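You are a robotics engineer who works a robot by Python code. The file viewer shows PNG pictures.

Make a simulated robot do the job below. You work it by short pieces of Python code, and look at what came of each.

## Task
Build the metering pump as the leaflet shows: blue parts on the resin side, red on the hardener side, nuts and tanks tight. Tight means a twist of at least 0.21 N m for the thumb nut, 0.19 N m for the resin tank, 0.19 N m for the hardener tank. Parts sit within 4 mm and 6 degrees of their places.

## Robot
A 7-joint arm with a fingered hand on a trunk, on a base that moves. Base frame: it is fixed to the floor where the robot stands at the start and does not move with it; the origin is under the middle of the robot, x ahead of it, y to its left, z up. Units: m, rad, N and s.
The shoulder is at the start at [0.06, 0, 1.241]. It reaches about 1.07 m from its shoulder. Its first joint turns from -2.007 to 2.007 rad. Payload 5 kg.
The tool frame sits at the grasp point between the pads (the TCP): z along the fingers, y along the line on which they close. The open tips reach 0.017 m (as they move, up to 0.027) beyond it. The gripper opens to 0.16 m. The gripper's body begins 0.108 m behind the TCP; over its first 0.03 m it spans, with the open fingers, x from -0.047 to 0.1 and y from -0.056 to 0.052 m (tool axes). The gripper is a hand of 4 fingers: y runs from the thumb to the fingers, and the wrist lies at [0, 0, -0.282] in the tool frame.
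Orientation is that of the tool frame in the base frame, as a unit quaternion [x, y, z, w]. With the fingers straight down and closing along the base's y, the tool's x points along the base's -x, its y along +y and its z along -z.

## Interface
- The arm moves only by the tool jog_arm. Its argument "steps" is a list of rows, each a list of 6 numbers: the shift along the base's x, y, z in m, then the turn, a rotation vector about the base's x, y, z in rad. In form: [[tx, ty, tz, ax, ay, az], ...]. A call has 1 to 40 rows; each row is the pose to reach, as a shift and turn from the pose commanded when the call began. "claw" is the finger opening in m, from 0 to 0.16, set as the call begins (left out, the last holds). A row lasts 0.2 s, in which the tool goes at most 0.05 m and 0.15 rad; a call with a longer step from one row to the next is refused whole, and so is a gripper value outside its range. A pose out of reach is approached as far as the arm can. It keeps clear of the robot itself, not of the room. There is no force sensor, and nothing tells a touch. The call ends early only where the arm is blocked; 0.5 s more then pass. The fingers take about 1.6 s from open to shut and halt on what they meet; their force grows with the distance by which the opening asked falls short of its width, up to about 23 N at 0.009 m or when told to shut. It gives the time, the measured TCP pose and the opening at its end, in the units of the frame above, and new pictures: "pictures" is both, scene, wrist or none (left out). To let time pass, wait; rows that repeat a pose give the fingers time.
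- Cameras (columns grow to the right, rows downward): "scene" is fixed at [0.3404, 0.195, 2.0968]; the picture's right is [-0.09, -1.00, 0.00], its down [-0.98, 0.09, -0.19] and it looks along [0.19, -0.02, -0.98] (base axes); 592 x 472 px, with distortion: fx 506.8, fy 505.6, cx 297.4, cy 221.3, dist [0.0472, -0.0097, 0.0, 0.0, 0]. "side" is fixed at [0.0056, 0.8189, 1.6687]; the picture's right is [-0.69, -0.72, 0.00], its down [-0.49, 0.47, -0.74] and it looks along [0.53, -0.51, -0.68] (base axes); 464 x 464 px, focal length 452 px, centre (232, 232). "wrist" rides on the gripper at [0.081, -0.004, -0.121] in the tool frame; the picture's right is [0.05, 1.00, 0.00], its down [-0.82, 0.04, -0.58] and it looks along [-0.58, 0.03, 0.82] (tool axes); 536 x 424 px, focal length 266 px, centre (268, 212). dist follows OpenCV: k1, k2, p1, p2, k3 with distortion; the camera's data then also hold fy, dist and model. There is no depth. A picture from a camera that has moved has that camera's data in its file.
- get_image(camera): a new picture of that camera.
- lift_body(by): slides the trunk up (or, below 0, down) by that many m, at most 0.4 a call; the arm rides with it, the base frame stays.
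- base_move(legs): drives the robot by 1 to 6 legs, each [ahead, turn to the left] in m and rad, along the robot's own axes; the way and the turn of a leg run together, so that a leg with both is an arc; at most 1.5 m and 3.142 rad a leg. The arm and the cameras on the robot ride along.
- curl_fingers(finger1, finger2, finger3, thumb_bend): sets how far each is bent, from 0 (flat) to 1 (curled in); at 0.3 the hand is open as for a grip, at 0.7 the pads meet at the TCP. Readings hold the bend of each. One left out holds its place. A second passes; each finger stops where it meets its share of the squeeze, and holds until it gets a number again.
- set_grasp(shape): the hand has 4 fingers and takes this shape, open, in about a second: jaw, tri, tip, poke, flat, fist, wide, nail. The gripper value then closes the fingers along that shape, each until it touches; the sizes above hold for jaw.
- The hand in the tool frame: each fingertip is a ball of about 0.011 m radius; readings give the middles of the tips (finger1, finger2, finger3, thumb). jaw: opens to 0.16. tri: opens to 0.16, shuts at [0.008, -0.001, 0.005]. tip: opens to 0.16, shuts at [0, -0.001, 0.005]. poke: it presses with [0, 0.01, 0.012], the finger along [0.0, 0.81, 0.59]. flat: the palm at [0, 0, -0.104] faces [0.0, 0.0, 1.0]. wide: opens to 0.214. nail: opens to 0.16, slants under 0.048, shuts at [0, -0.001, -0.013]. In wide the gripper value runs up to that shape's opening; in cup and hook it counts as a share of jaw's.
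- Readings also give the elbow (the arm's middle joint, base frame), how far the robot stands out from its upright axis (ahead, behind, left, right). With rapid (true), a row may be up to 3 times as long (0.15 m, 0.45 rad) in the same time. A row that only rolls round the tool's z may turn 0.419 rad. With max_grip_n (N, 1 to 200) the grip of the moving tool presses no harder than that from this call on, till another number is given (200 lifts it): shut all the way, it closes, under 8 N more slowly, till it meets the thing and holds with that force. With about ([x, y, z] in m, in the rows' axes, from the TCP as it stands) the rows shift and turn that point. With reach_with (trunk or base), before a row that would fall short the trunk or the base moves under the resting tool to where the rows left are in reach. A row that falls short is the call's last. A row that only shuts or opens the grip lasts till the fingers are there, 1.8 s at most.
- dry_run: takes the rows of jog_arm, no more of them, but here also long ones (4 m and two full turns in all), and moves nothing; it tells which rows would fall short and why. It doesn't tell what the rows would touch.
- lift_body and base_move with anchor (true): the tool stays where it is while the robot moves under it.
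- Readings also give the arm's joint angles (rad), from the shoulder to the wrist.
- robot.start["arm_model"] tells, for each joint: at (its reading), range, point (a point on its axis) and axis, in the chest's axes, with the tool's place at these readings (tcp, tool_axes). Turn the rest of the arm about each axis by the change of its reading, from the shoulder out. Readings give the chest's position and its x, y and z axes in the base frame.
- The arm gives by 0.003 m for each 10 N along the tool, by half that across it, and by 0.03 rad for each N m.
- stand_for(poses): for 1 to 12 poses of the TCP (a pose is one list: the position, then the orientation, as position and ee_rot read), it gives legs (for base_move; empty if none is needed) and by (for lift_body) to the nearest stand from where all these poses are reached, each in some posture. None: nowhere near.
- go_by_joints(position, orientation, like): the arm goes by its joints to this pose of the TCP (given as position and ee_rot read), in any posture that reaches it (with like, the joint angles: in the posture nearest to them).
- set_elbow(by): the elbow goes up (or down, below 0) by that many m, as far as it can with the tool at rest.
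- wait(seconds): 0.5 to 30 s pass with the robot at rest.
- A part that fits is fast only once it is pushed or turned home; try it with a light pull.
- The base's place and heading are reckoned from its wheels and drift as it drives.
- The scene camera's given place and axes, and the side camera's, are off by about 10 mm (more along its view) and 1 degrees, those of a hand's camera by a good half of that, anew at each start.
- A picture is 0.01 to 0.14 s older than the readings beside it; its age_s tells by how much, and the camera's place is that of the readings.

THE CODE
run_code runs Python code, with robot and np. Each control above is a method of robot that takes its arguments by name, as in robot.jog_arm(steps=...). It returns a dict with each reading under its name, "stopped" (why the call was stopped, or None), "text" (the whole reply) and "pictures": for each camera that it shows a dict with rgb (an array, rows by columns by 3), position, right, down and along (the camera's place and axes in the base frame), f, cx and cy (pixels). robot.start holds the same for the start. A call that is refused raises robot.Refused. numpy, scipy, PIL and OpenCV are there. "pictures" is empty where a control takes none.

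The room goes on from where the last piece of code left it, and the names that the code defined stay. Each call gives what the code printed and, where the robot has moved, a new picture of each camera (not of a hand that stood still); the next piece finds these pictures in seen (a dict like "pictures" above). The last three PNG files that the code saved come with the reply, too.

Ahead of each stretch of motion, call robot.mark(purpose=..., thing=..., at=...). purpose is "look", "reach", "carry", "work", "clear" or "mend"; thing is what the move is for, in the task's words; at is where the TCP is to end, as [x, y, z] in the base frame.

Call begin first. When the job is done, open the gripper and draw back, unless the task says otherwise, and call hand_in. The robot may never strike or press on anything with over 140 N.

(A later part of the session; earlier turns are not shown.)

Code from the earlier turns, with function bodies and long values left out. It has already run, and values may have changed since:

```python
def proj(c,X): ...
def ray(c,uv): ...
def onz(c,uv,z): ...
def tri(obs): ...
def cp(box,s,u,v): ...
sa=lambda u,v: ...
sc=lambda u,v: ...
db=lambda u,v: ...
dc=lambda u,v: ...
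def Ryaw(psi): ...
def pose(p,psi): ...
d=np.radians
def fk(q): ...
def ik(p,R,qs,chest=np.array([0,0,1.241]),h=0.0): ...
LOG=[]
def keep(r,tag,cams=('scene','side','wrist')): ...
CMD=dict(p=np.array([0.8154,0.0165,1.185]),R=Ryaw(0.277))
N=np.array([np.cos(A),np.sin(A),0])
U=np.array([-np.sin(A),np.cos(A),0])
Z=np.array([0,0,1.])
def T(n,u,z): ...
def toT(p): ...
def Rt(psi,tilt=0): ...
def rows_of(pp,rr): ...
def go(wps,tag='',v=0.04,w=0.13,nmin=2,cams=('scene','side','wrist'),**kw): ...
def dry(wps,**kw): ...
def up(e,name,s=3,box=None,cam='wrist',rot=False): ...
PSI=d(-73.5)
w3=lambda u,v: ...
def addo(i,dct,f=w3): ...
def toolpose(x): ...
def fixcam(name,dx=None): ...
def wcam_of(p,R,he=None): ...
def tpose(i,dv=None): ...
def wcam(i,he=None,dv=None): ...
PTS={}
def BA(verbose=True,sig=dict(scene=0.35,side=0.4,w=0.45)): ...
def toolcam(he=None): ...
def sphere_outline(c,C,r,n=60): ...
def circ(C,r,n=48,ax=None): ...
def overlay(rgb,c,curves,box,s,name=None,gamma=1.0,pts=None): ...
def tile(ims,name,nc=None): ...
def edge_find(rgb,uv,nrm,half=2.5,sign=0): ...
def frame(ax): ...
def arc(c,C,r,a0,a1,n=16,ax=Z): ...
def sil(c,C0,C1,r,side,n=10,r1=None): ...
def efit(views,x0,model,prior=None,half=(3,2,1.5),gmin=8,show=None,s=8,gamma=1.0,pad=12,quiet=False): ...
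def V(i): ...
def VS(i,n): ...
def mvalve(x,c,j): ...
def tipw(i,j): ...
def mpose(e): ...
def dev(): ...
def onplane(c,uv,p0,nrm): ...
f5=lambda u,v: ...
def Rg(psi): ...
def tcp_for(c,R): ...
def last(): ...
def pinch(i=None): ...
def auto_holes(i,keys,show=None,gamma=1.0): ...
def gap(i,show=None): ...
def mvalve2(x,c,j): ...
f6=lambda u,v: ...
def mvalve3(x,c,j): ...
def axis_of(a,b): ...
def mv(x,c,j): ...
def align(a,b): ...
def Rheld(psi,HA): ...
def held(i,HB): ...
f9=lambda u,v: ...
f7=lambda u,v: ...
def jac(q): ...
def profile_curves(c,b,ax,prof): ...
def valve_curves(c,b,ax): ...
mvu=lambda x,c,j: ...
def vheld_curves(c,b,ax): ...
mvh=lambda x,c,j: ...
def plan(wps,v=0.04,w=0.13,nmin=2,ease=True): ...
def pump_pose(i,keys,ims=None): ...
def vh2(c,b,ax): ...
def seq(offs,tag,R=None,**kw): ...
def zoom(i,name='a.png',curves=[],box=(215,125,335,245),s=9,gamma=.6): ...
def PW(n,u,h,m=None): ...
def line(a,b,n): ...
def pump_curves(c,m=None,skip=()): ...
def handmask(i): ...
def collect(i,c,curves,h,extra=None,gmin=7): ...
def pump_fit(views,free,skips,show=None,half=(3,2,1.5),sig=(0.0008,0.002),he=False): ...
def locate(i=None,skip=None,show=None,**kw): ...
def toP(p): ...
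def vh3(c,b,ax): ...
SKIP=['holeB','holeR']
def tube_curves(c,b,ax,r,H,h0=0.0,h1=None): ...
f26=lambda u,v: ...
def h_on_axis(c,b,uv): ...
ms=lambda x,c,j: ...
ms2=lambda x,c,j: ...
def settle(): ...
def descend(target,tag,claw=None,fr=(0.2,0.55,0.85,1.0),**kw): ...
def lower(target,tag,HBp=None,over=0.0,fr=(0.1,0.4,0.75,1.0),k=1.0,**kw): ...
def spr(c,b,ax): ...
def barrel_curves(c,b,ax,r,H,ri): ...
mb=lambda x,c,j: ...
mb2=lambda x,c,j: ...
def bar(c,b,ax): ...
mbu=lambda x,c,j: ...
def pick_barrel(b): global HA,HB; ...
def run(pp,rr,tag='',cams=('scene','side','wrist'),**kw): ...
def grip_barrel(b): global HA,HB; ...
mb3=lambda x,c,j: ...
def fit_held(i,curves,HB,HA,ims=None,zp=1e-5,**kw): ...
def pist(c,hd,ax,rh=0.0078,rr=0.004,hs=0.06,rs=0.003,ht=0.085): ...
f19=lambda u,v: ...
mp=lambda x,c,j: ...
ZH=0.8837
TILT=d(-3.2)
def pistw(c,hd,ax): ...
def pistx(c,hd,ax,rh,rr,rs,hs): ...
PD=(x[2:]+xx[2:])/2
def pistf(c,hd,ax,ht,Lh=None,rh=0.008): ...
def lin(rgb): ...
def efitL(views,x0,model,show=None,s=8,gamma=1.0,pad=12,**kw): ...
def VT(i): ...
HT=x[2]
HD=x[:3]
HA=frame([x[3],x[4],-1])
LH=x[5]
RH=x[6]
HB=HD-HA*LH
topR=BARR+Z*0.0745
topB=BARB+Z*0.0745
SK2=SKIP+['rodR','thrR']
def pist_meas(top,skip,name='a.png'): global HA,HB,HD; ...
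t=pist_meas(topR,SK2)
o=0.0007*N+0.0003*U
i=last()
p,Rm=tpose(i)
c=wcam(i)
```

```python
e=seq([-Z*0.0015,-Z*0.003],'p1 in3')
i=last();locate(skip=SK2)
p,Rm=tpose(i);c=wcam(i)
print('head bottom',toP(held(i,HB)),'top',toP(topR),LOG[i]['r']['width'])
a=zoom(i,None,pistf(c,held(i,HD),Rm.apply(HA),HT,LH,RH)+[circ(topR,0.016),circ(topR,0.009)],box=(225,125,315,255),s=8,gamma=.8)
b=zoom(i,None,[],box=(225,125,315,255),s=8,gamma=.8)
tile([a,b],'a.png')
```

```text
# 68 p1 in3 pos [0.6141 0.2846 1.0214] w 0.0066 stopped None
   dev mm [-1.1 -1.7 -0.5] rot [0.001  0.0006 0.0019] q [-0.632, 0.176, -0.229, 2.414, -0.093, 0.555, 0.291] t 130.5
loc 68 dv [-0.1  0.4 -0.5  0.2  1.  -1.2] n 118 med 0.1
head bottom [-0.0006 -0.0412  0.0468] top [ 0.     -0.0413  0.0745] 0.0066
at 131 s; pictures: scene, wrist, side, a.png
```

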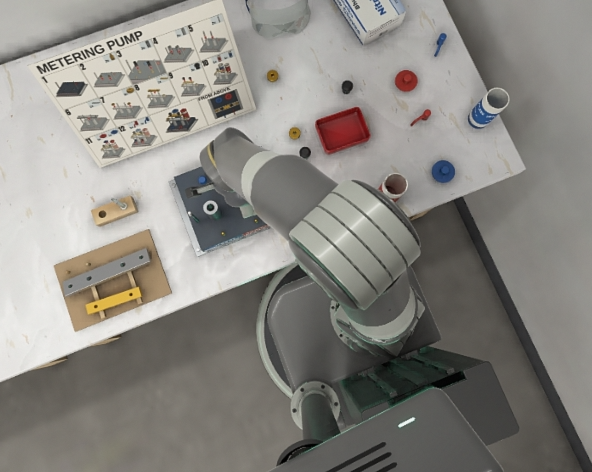

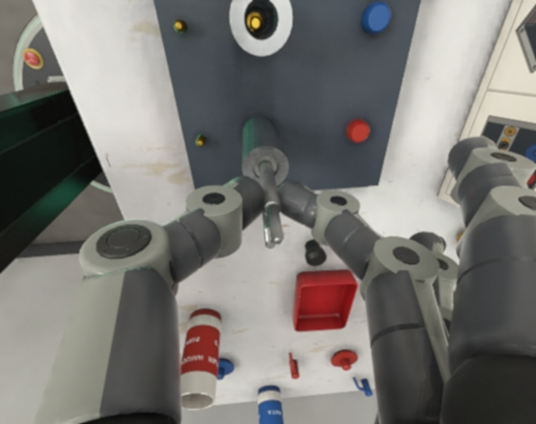

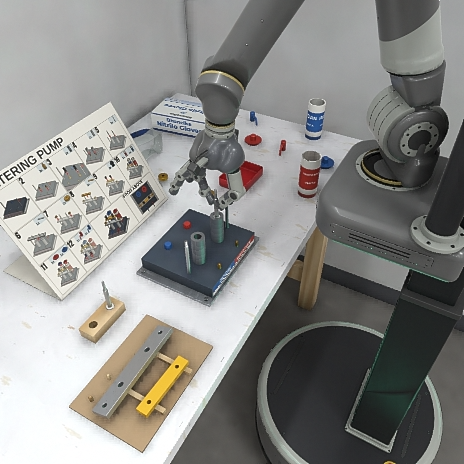

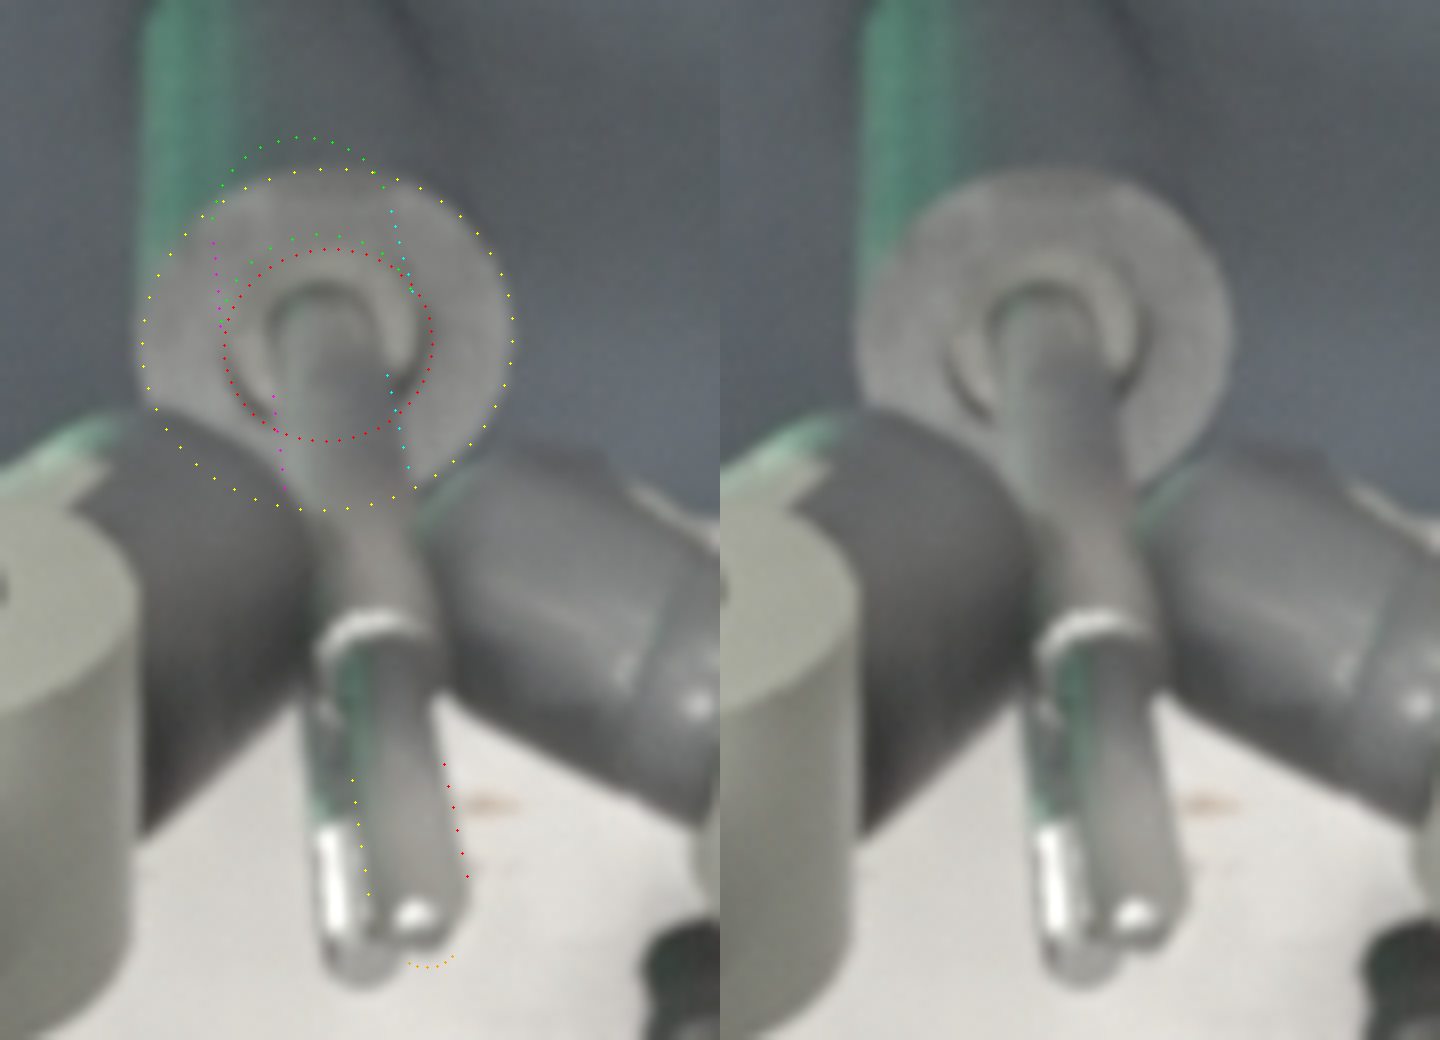

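```python
robot.mark(purpose='clear',thing='piston in the hardener barrel',at=list(CMD['p']))
e=seq([Z*0],'p1 rel',claw=0.024)
i=last();locate(skip=SK2)
c=wcam(i)
a=zoom(i,None,pistf(c,topR,Z,HT,LH,RH)+[circ(topR,0.016),circ(topR,0.009)],box=(225,125,315,275),s=7,gamma=.8)
b=zoom(i,None,[],box=(225,125,315,275),s=7,gamma=.8)
tile([a,b],'a.png')
print(PD,ZH,PSI,TILT,{k:toT(v) for k,v in PTS.items() if k.startswith('q') or k.startswith('p')})
```

```text
# 69 p1 rel pos [0.6141 0.2843 1.0212] w 0.0233 stopped None
   dev mm [-1.1 -2.  -0.7] rot [0.001  0.0006 0.0019] q [-0.632, 0.176, -0.229, 2.416, -0.091, 0.553, 0.291] t 132.0
loc 69 dv [-0.1  0.6 -0.5  0.3  0.5 -0.8] n 119 med 0.11
[0.0081 0.0049 0.0029 0.0563] 0.8837 -1.2828170002158321 -0.05585053606381855 {'p1': array([0.7716, 0.4368, 0.9641]), 'p2': array([0.7711, 0.3828, 0.9641])}
at 132 s; pictures: scene, wrist, side, a.png
```

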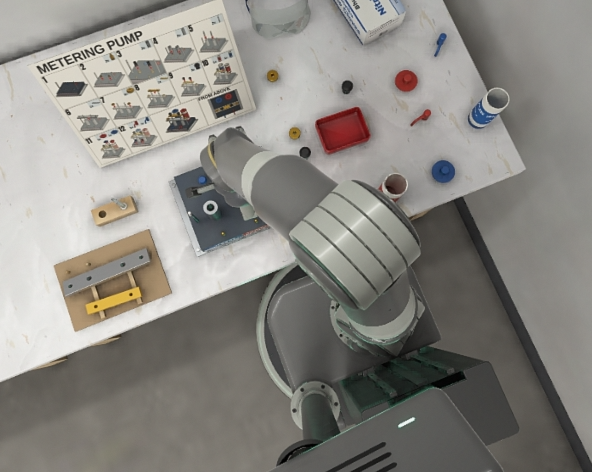

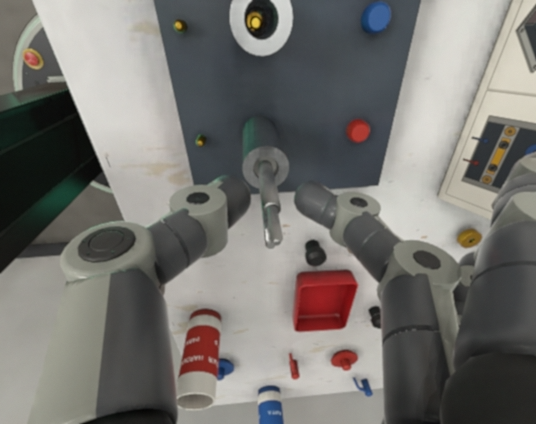

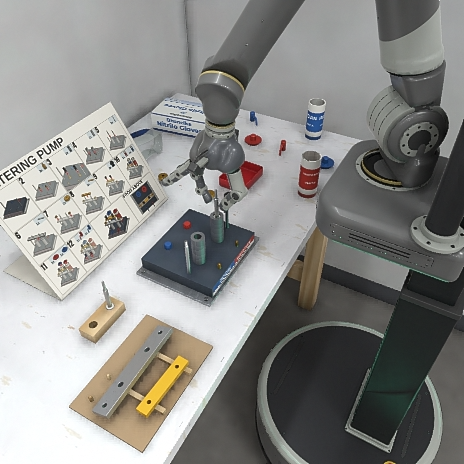

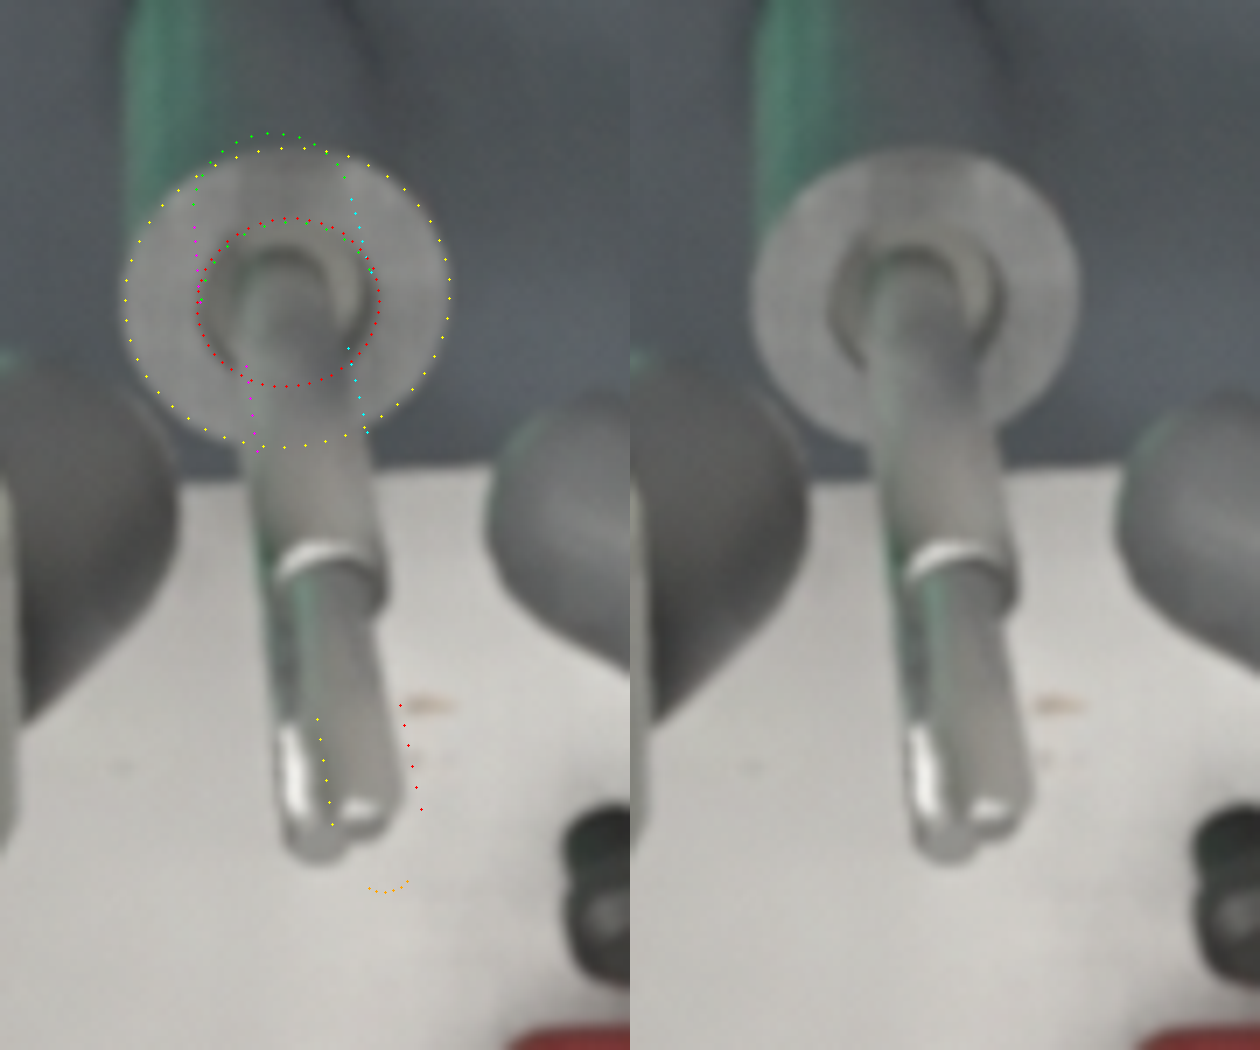

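```python
PISR=topR-Z*0.003
Q2=T(0.7717,0.3818,ZH)
R=Rg(PSI);p0=CMD['p'].copy()
tgt=tcp_for(Q2+Z*0.099,R)
robot.mark(purpose='reach',thing='second piston',at=list(tcp_for(Q2+Z*0.046,R)))
print(toT(p0),toT(tgt))
e=go([(p0+U*0.04+Z*0.02,None),(p0+U*0.14+Z*0.03+N*0.04,None),(tgt+Z*0.03-U*0.01,R),(tgt,R)],'p2 hover',claw=0.018)
i=last();c=wcam(i)
ims=[]
x=efitL([V(i)],Q2[:2],lambda x,c,j:pistx(c,np.r_[x,ZH],Z,*PD),half=(4,2),gmin=3,show=ims,s=8)
print(toT(np.r_[x,ZH]),toT(pinch()));tile(ims,'a.png')
```

```text
[0.6712 0.0998 1.0219] [0.7716 0.3818 0.9899]
# 70 p2 hover pos [0.6317 0.5847 0.9893] w 0.0173 stopped None
   dev mm [ 0.3 -0.5 -0.6] rot [-0.0021 -0.0016  0.0001] q [-0.892, 0.717, -0.138, 1.6, -0.175, 0.92, 0.49] t 134.7
fit [0.6316 0.5863] sd mm [0.07 0.1 ] med px 0.19
[0.7721 0.3828 0.8837] [0.7718 0.3813 0.9826]
at 135 s; pictures: scene, wrist, side, a.png
```

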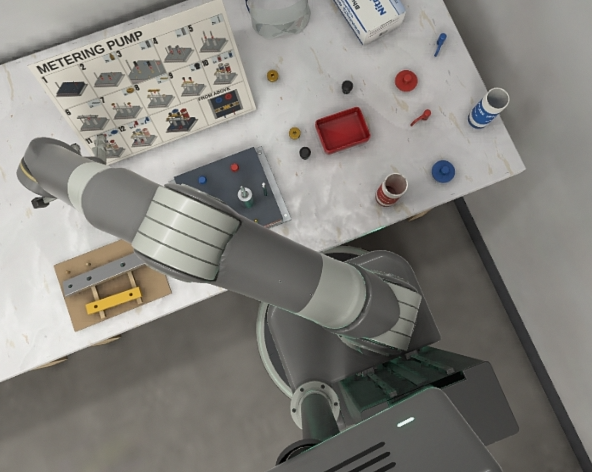

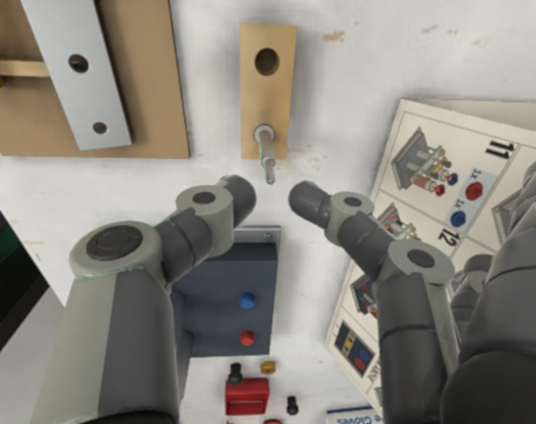

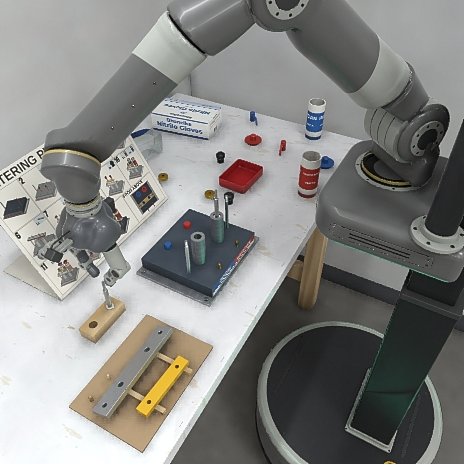

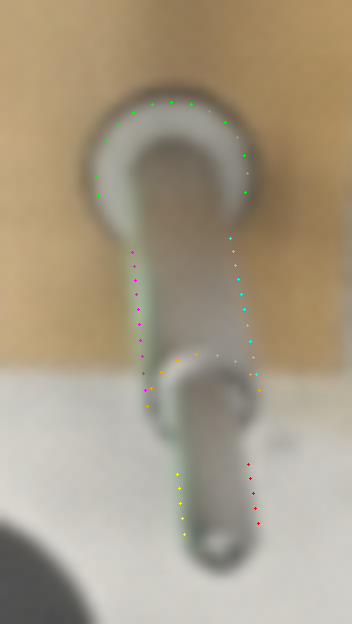

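```python
Q2=np.r_[x,ZH]
e=descend(Q2+Z*0.046,'p2 down')
i=last();c=wcam(i)
ims=[]
x=efitL([V(i)],Q2[:2],lambda x,c,j:pistf(c,np.r_[x,ZH],Z,HT),half=(3,1.5),gmin=3,show=ims,s=8)
print(toT(np.r_[x,ZH]),toT(pinch()),(1000*toT(np.r_[x,ZH]+Z*0.046-pinch())).round(1));tile(ims,'a.png')
for k in range(58,66): print(k,LOG[k]['tag'],toT(pinch(k)).round(4),LOG[k]['r']['width'])
```

```text
# 71 p2 down pos [0.6318 0.5868 0.9368] w 0.0173 stopped None
   dev mm [ 0.   0.5 -0.6] rot [-0.0021 -0.0016  0.0001] q [-0.885, 0.806, -0.126, 1.597, -0.14, 0.819, 0.52] t 135.9
fit [0.6314 0.5863] sd mm [0.06 0.08] med px 0.17
[0.7719 0.3829 0.8837] [0.7721 0.3824 0.929 ] [-0.1  0.5  0.7]
58 release barrel R [0.6673 0.0969 0.9982] 0.0438
59 over q1 [0.7698 0.4362 0.9812] 0.021
60 at q1 [0.7722 0.4352 0.9299] 0.0189
61 grip q1 [0.7729 0.4366 0.9298] 0.007
62 lift q1 [0.7721 0.4373 0.9717] 0.0069
63 piston over R [0.6728 0.0976 1.0494] 0.0066
64 piston near R [0.6692 0.0983 1.0433] 0.0066
65 nudge [0.6711 0.0989 1.0433] 0.0066
at 136 s; pictures: scene, wrist, side, a.png
```

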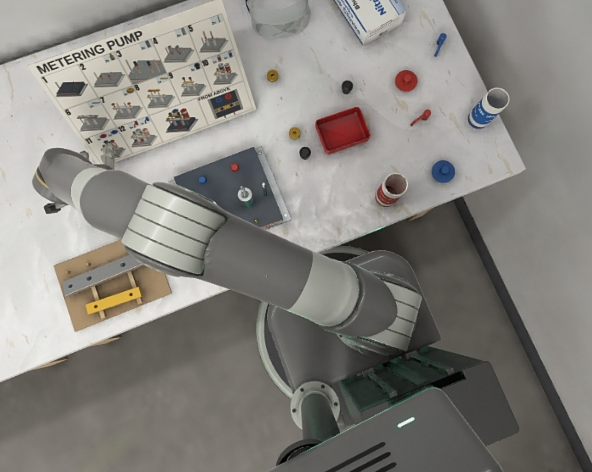

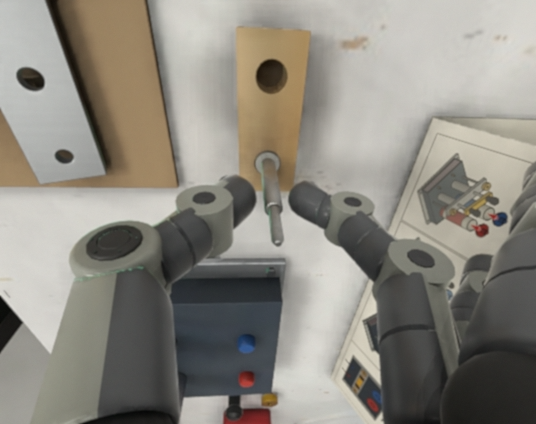

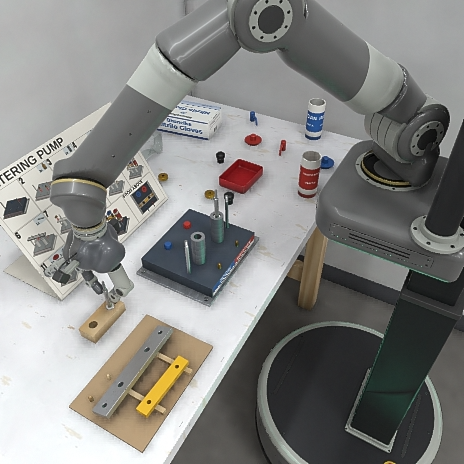

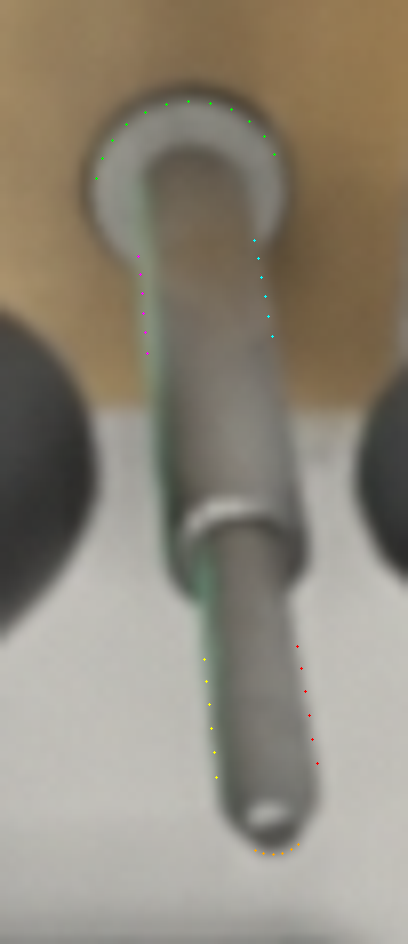

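```python
Q2=np.r_[x,ZH]
e=seq([Z*0],'p2 grip',claw=0.0,max_grip_n=7)
print(e['r']['width'])
if 0.004<e['r']['width']<0.011:
    robot.mark(purpose='carry',thing='second piston to the resin barrel',at=list(topB+Z*0.05))
    e=seq([Z*0.001,Z*0.006,Z*0.016,Z*0.03,Z*0.042],'p2 lift',max_grip_n=12)
    i=last()
    x=efitL([VT(i)],[*HD,HA[0]/-HA[2],HA[1]/-HA[2]],lambda x,c,j:pistf(c,x[:3],frame([x[3],x[4],-1]),HT,LH,RH),half=(4,2),gmin=3,prior=[1,1,1e-3,.2,.2])
    print('old',HD,HA)
    HD=x[:3];HA=frame([x[3],x[4],-1]);HB=HD-HA*LH
    print(HD,HA,HB)
    overlay(LOG[i]['pics']['wrist']['rgb'],toolcam(),pistf(toolcam(),HD,HA,HT,LH,RH),(225,115,315,265),7,'a.png',gamma=.8)
```

```text
# 72 p2 grip pos [0.6316 0.5867 0.937 ] w 0.0058 stopped None
   dev mm [-0.2  0.4 -0.4] rot [-0.001  -0.      0.0002] q [-0.885, 0.806, -0.126, 1.599, -0.14, 0.817, 0.522] t 137.2
0.0058
# 73 p2 lift pos [0.6312 0.5862 0.9812] w 0.0061 stopped None
   dev mm [-0.6 -0.1  1.8] rot [ 0.0011 -0.004  -0.0026] q [-0.89, 0.731, -0.134, 1.602, -0.169, 0.901, 0.499] t 138.6
fit [-0.0012 -0.0034  0.0534  0.0315  0.0729] sd mm [0.38 0.07 0.79 4.44 1.46] med px 0.14
old [-0.0017 -0.0047  0.0532] [ 0.0229  0.0785 -0.9967]
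[-0.0012 -0.0034  0.0534] [ 0.0314  0.0727 -0.9969] [-0.0019 -0.0051  0.0773]
at 139 s; pictures: scene, wrist, side, a.png
```

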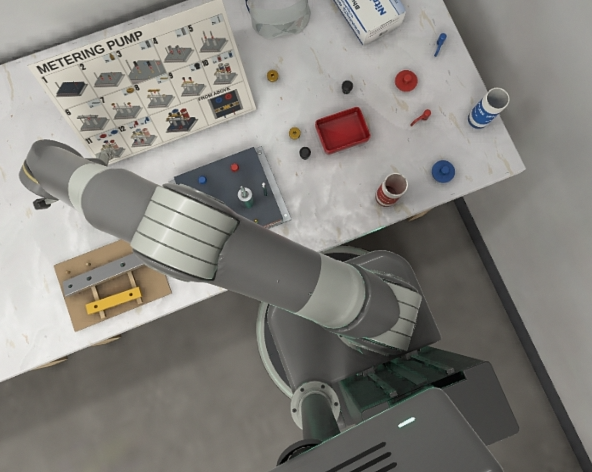

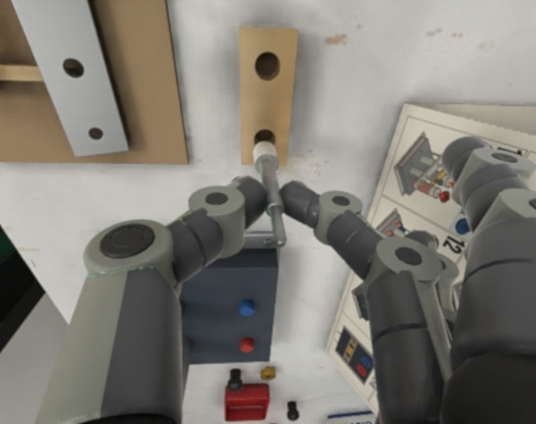

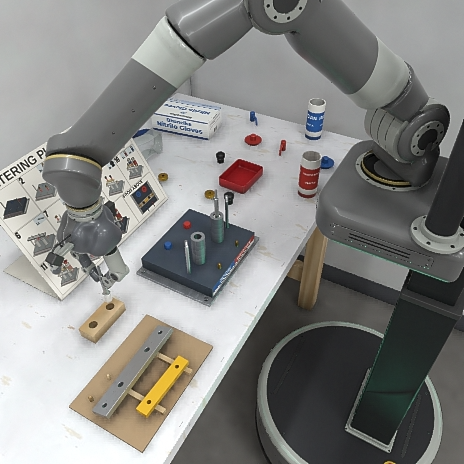

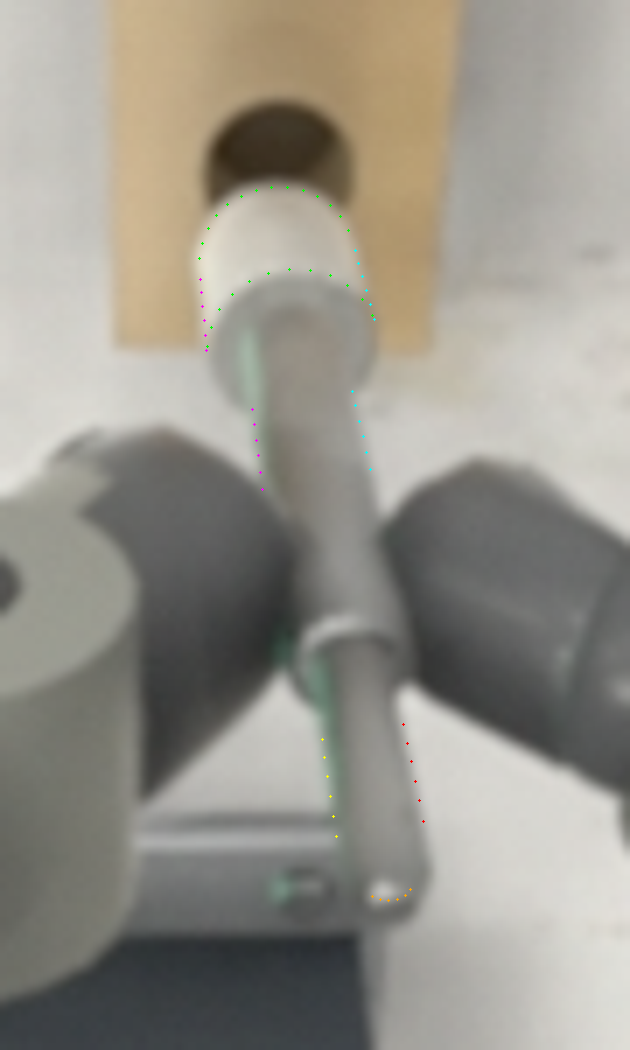

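```python
x=efitL([VT(73)],[-0.0008,-0.0034,0.0528,0.02,0.073],lambda x,c,j:pistf(c,x[:3],frame([x[3],x[4],-1]),HT,LH,RH),half=(2,1.5),gmin=3,prior=[1,1,1e-3,.2,.2])
x2=efitL([VT(73)],[-0.0017,-0.0034,0.0528,0.012,0.073],lambda x,c,j:pistf(c,x[:3],frame([x[3],x[4],-1]),HT,LH,RH),half=(2,1.5),gmin=3,prior=[1,1,1e-3,.2,.2])
ims=[overlay(LOG[73]['pics']['wrist']['rgb'],toolcam(),pistf(toolcam(),y[:3],frame([y[3],y[4],-1]),HT,LH,RH),(235,125,305,255),8,None,gamma=.8) for y in (x,x2)]
tile(ims,'a.png')
```

```text
fit [-0.001  -0.0034  0.053   0.0332  0.0726] sd mm [0.37 0.06 0.77 4.29 1.35] med px 0.12
fit [-0.0009 -0.0033  0.052   0.0165  0.0766] sd mm [0.44 0.06 0.98 5.75 1.77] med px 0.13
at 139 s; pictures: a.png
```

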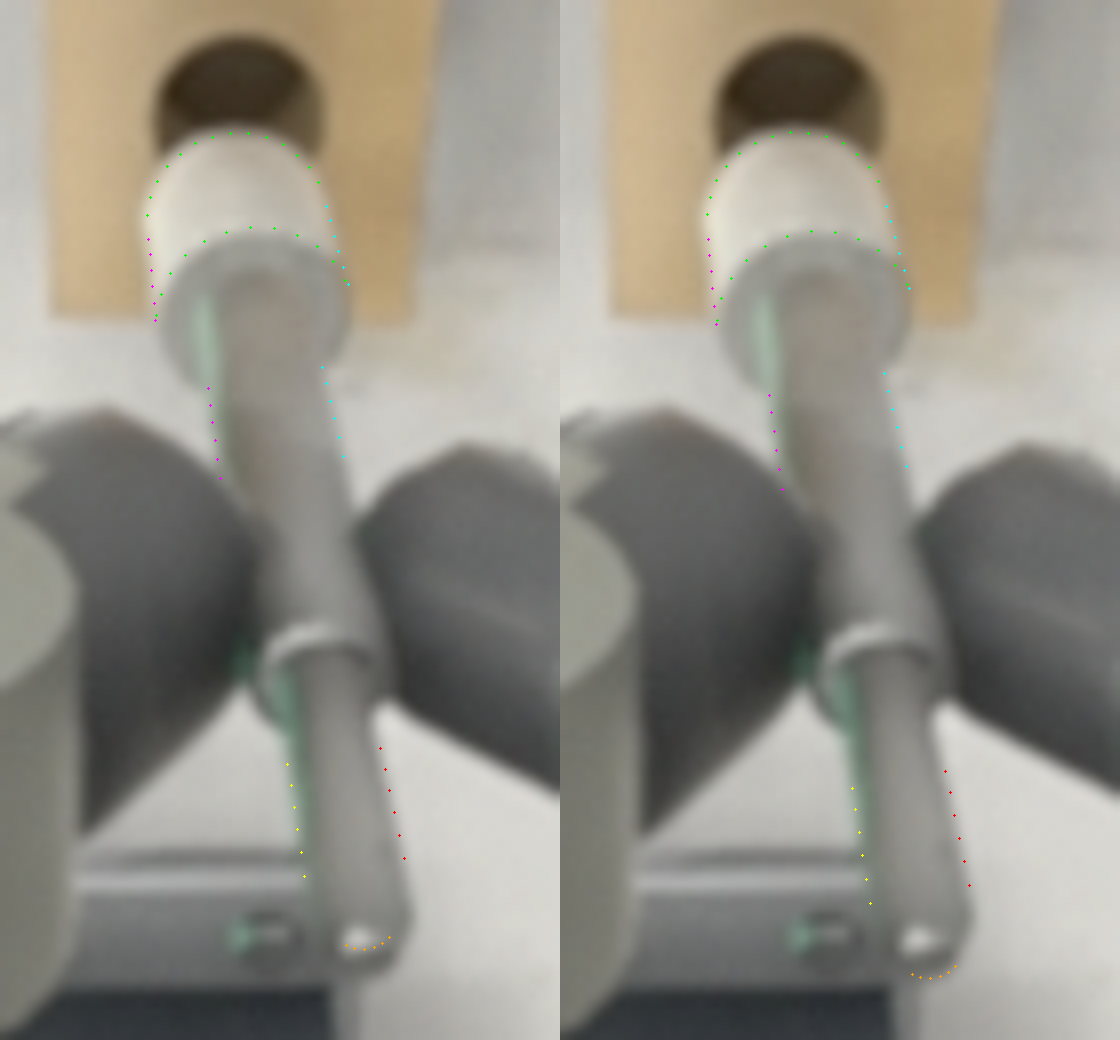

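```python
p,Rm=tpose(72);print(Rm.inv().apply(Q2-p))
z0=Rm.inv().apply(Q2-p)[2]
x2=efitL([VT(73)],[-0.0014,-0.0034,z0,0.014,0.076],lambda x,c,j:pistf(c,x[:3],frame([x[3],x[4],-1]),HT,LH,RH),half=(2,1.5),gmin=3,prior=[1,1,1e-5,.2,.2])
HD=x2[:3];HA=frame([x2[3],x2[4],-1]);HB=HD-HA*LH
R=Rheld(d(-60),HA);p0=CMD['p'].copy()
tgt=topB+Z*0.007-R.apply(HB)
robot.mark(purpose='carry',thing='second piston into the resin barrel',at=list(tgt-Z*0.035))
print(toT(tgt))
e=go([(p0+Z*0.05-U*0.03,None),(tgt+N*0.045+U*0.055+Z*0.015,R),(tgt+N*0.008+U*0.005+Z*0.008,R),(tgt,R)],'p2 over B')
SK3=SKIP+['rodB','thrB']
t=pist_meas(topB,SKIP)
```

```text
[ 0.0006 -0.0028  0.0526]
fit [-0.0011 -0.0033  0.0526  0.0134  0.0775] sd mm [0.07 0.05 0.01 1.34 1.01] med px 0.11
[0.6692 0.1811 1.0549]
# 74 p2 over B pos [0.5908 0.362  1.0557] w 0.0061 stopped None
   dev mm [ 0.6 -1.7  0.8] rot [ 0.0019  0.0025 -0.0009] q [-0.702, 0.168, -0.113, 2.292, -0.168, 0.703, 0.154] t 140.8
loc 74 dv [-0.7 -0.  -0.9 -0.6  0.   0.5] n 170 med 0.14
HB [-0.0016 -0.0055  0.0765] [ 0.0133  0.0835 -0.9964] barrel top [0.001  0.0417 0.0745] off [-0.48 -2.04  6.58] axis [0.0081 0.0001 1.    ] dev [ 0.4 -1.5 -0.4] 0.0061
at 141 s; pictures: scene, wrist, side, a.png
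```

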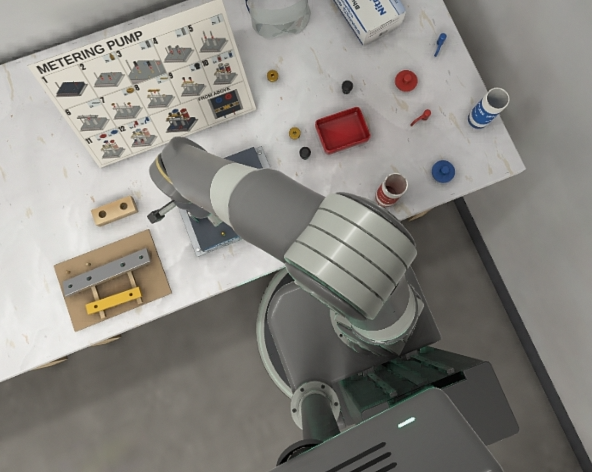

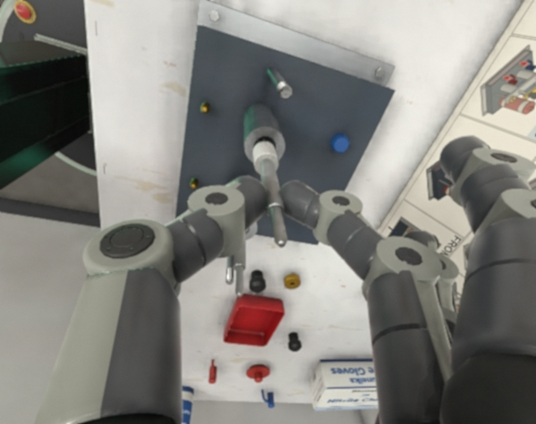

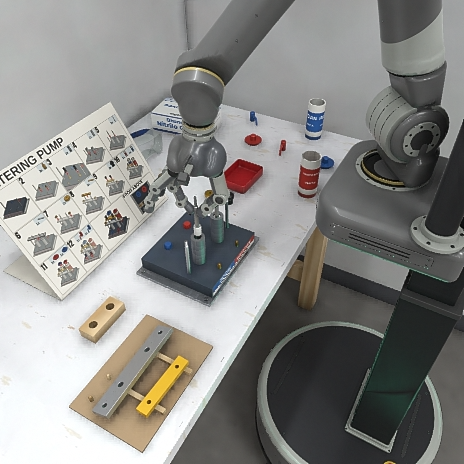

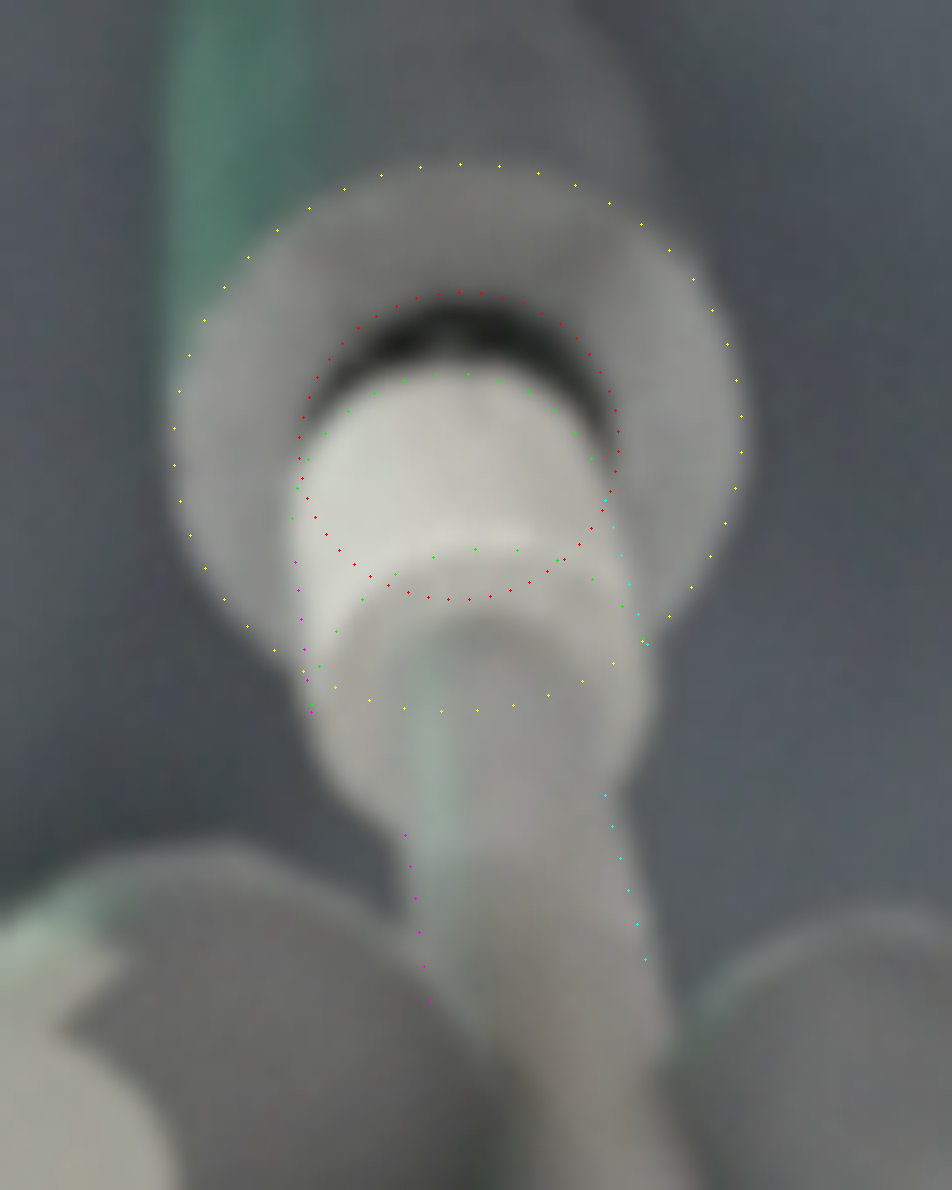

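```python
topB=t.copy()
e=lower(topB+Z*0.002,'p2 near',fr=(0.2,0.6,1.0),k=0.6)
t=pist_meas(topB,SKIP)
```

```text
# 75 p2 near pos [0.5894 0.3641 1.0505] w 0.0061 stopped None
   dev mm [-1.  -1.1  0. ] rot [ 0.0002  0.0035 -0.0009] q [-0.703, 0.18, -0.11, 2.292, -0.162, 0.689, 0.161] t 141.8
loc 75 dv [ 0.3 -0.2 -1.5 -0.8  0.2  0.3] n 158 med 0.14
HB [-0.0017 -0.0056  0.0765] [ 0.0151  0.0837 -0.9964] barrel top [0.0012 0.0414 0.0745] off [-0.75 -0.28  1.37] axis [0.01   0.0033 0.9999] dev [-0.3 -1.3 -1.1] 0.0061
at 142 s; pictures: scene, wrist, side, a.png
```

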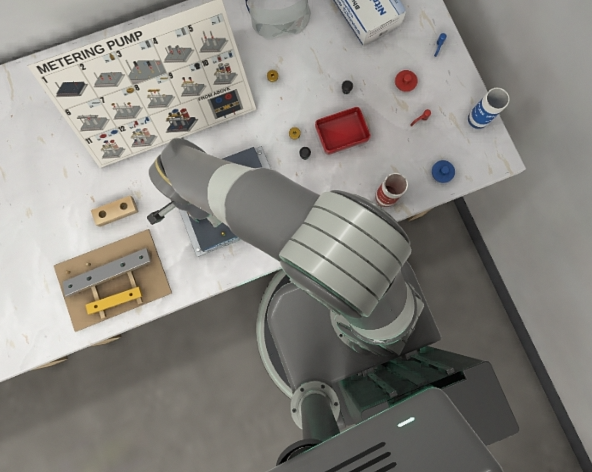

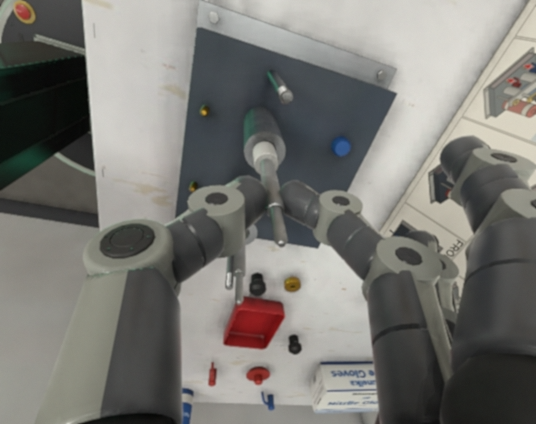

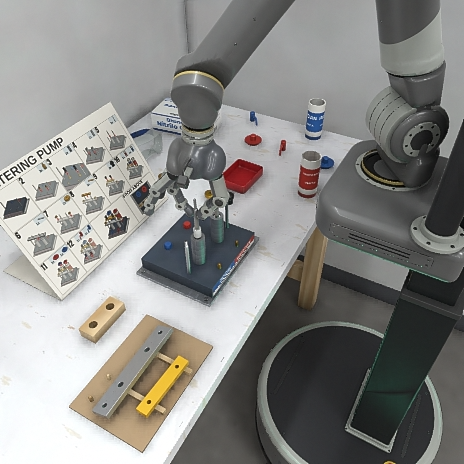

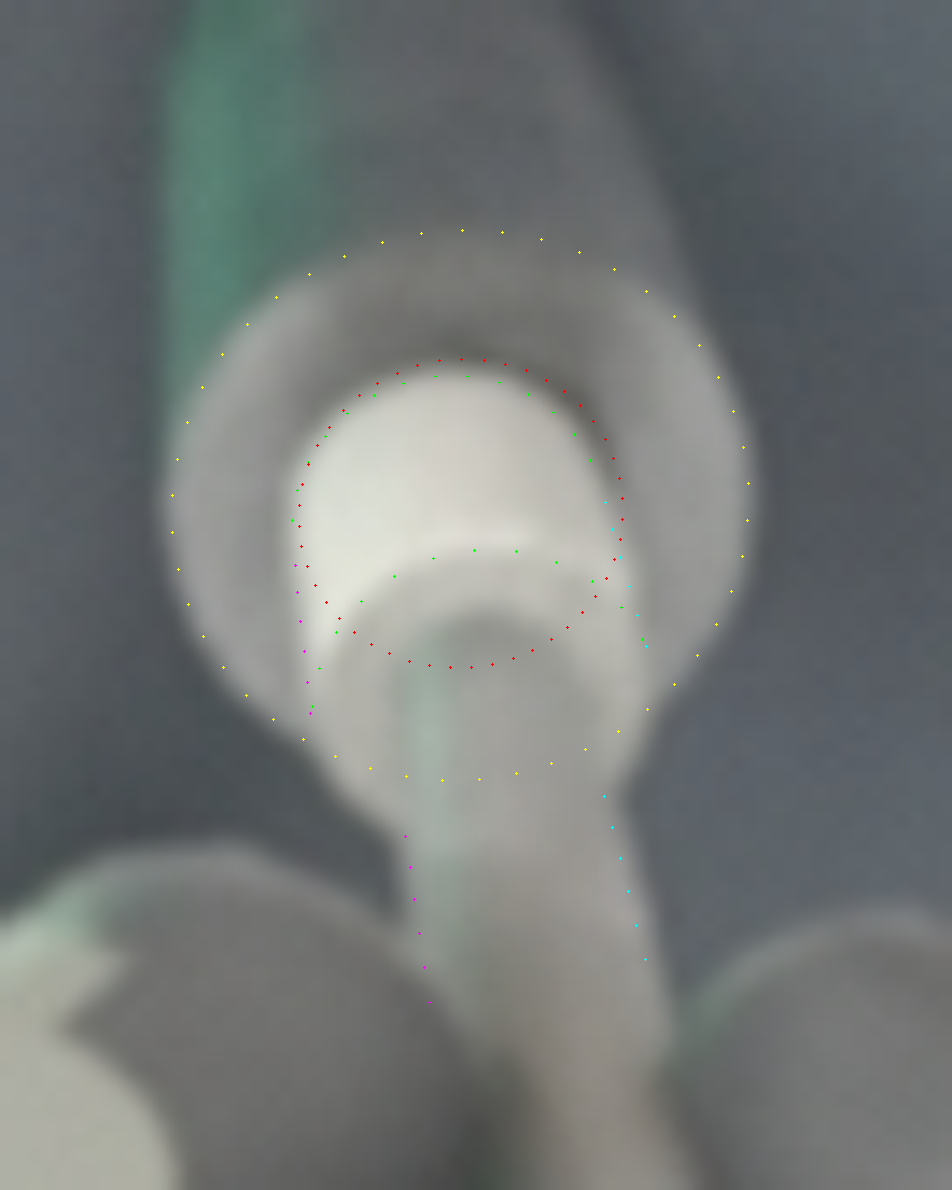

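```python
o=0.0008*N+0.0002*U
e=seq([o,o-Z*0.002,o-Z*0.005,o-Z*0.010],'p2 in1')
i=last();locate(skip=SKIP)
p,Rm=tpose(i);c=wcam(i)
print('head bottom',toP(held(i,HB)),'top',toP(topB),LOG[i]['r']['width'])
zoom(i,'a.png',pistf(c,held(i,HD),Rm.apply(HA),HT,LH,RH)+[circ(topB,0.016),circ(topB,0.009)],box=(225,115,315,255),s=8,gamma=.8);
```

```text
# 76 p2 in1 pos [0.5921 0.3638 1.0409] w 0.0061 stopped None
   dev mm [ 1.  -1.8  0.4] rot [ 0.0019  0.0025 -0.0009] q [-0.698, 0.202, -0.108, 2.297, -0.148, 0.656, 0.162] t 143.0
loc 76 dv [-0.7 -0.  -1.3 -0.8  1.5  0.5] n 163 med 0.14
head bottom [0.0012 0.0405 0.0661] top [0.001  0.0417 0.0745] 0.0061
at 143 s; pictures: scene, wrist, side, a.png
```

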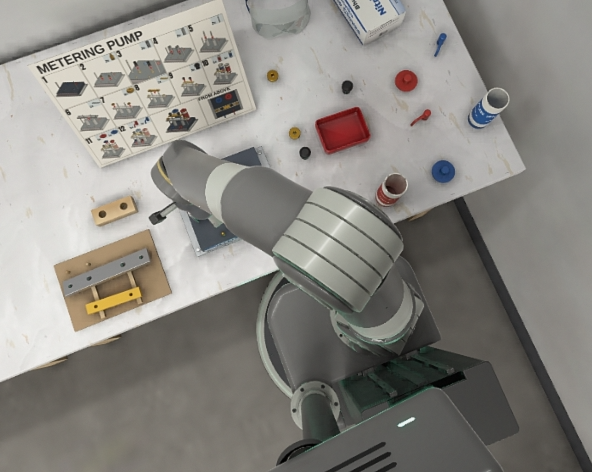

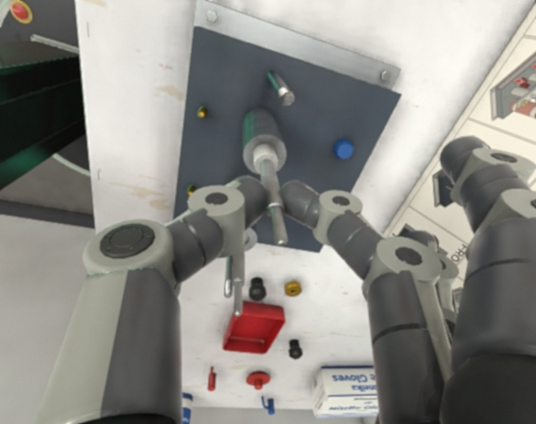

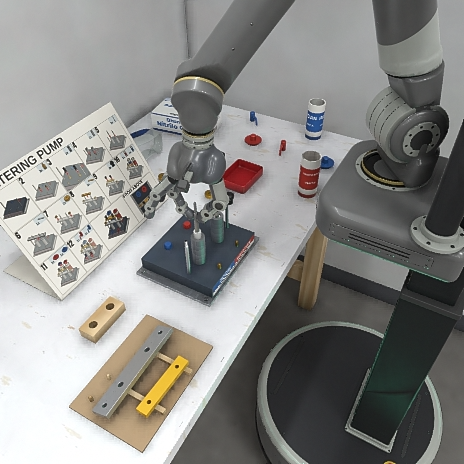

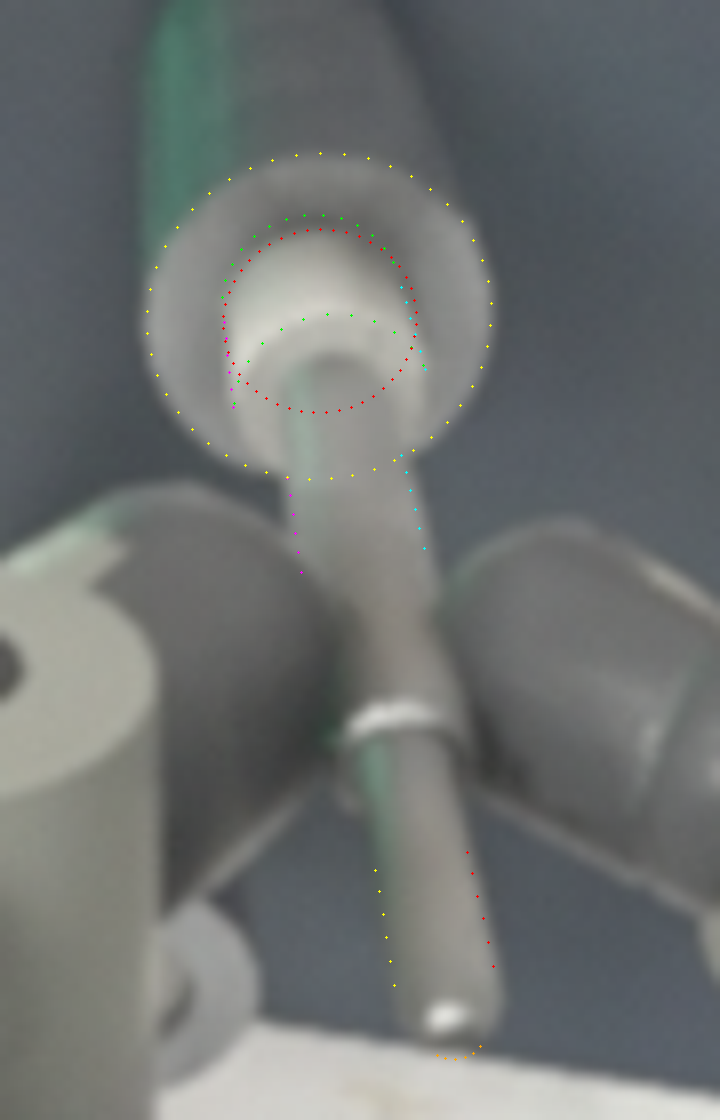

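```python
o=0.0006*U
e=seq([o-Z*0.004,o-Z*0.010,o-Z*0.016,o-Z*0.0195,o-Z*0.0215],'p2 in2')
i=last();locate(skip=SKIP)
p,Rm=tpose(i);c=wcam(i)
print('head bottom',toP(held(i,HB)),'top',toP(topB),LOG[i]['r']['width'])
a=zoom(i,None,pistf(c,held(i,HD),Rm.apply(HA),HT,LH,RH)+[circ(topB,0.016),circ(topB,0.009)],box=(225,115,315,255),s=8,gamma=.8)
b=zoom(i,None,[],box=(225,115,315,255),s=8,gamma=.8)
tile([a,b],'a.png')
```

```text
# 77 p2 in2 pos [0.5905 0.3649 1.0176] w 0.0062 stopped None
   dev mm [-0.5 -1.3 -1.4] rot [ 0.0019  0.0025 -0.0009] q [-0.693, 0.253, -0.101, 2.304, -0.124, 0.592, 0.176] t 144.3
loc 77 dv [ 0.5 -0.7  0.2 -0.5  0.6  0.3] n 168 med 0.21
head bottom [0.0016 0.0414 0.0453] top [0.001  0.0417 0.0745] 0.0062
at 144 s; pictures: scene, wrist, side, a.png
```

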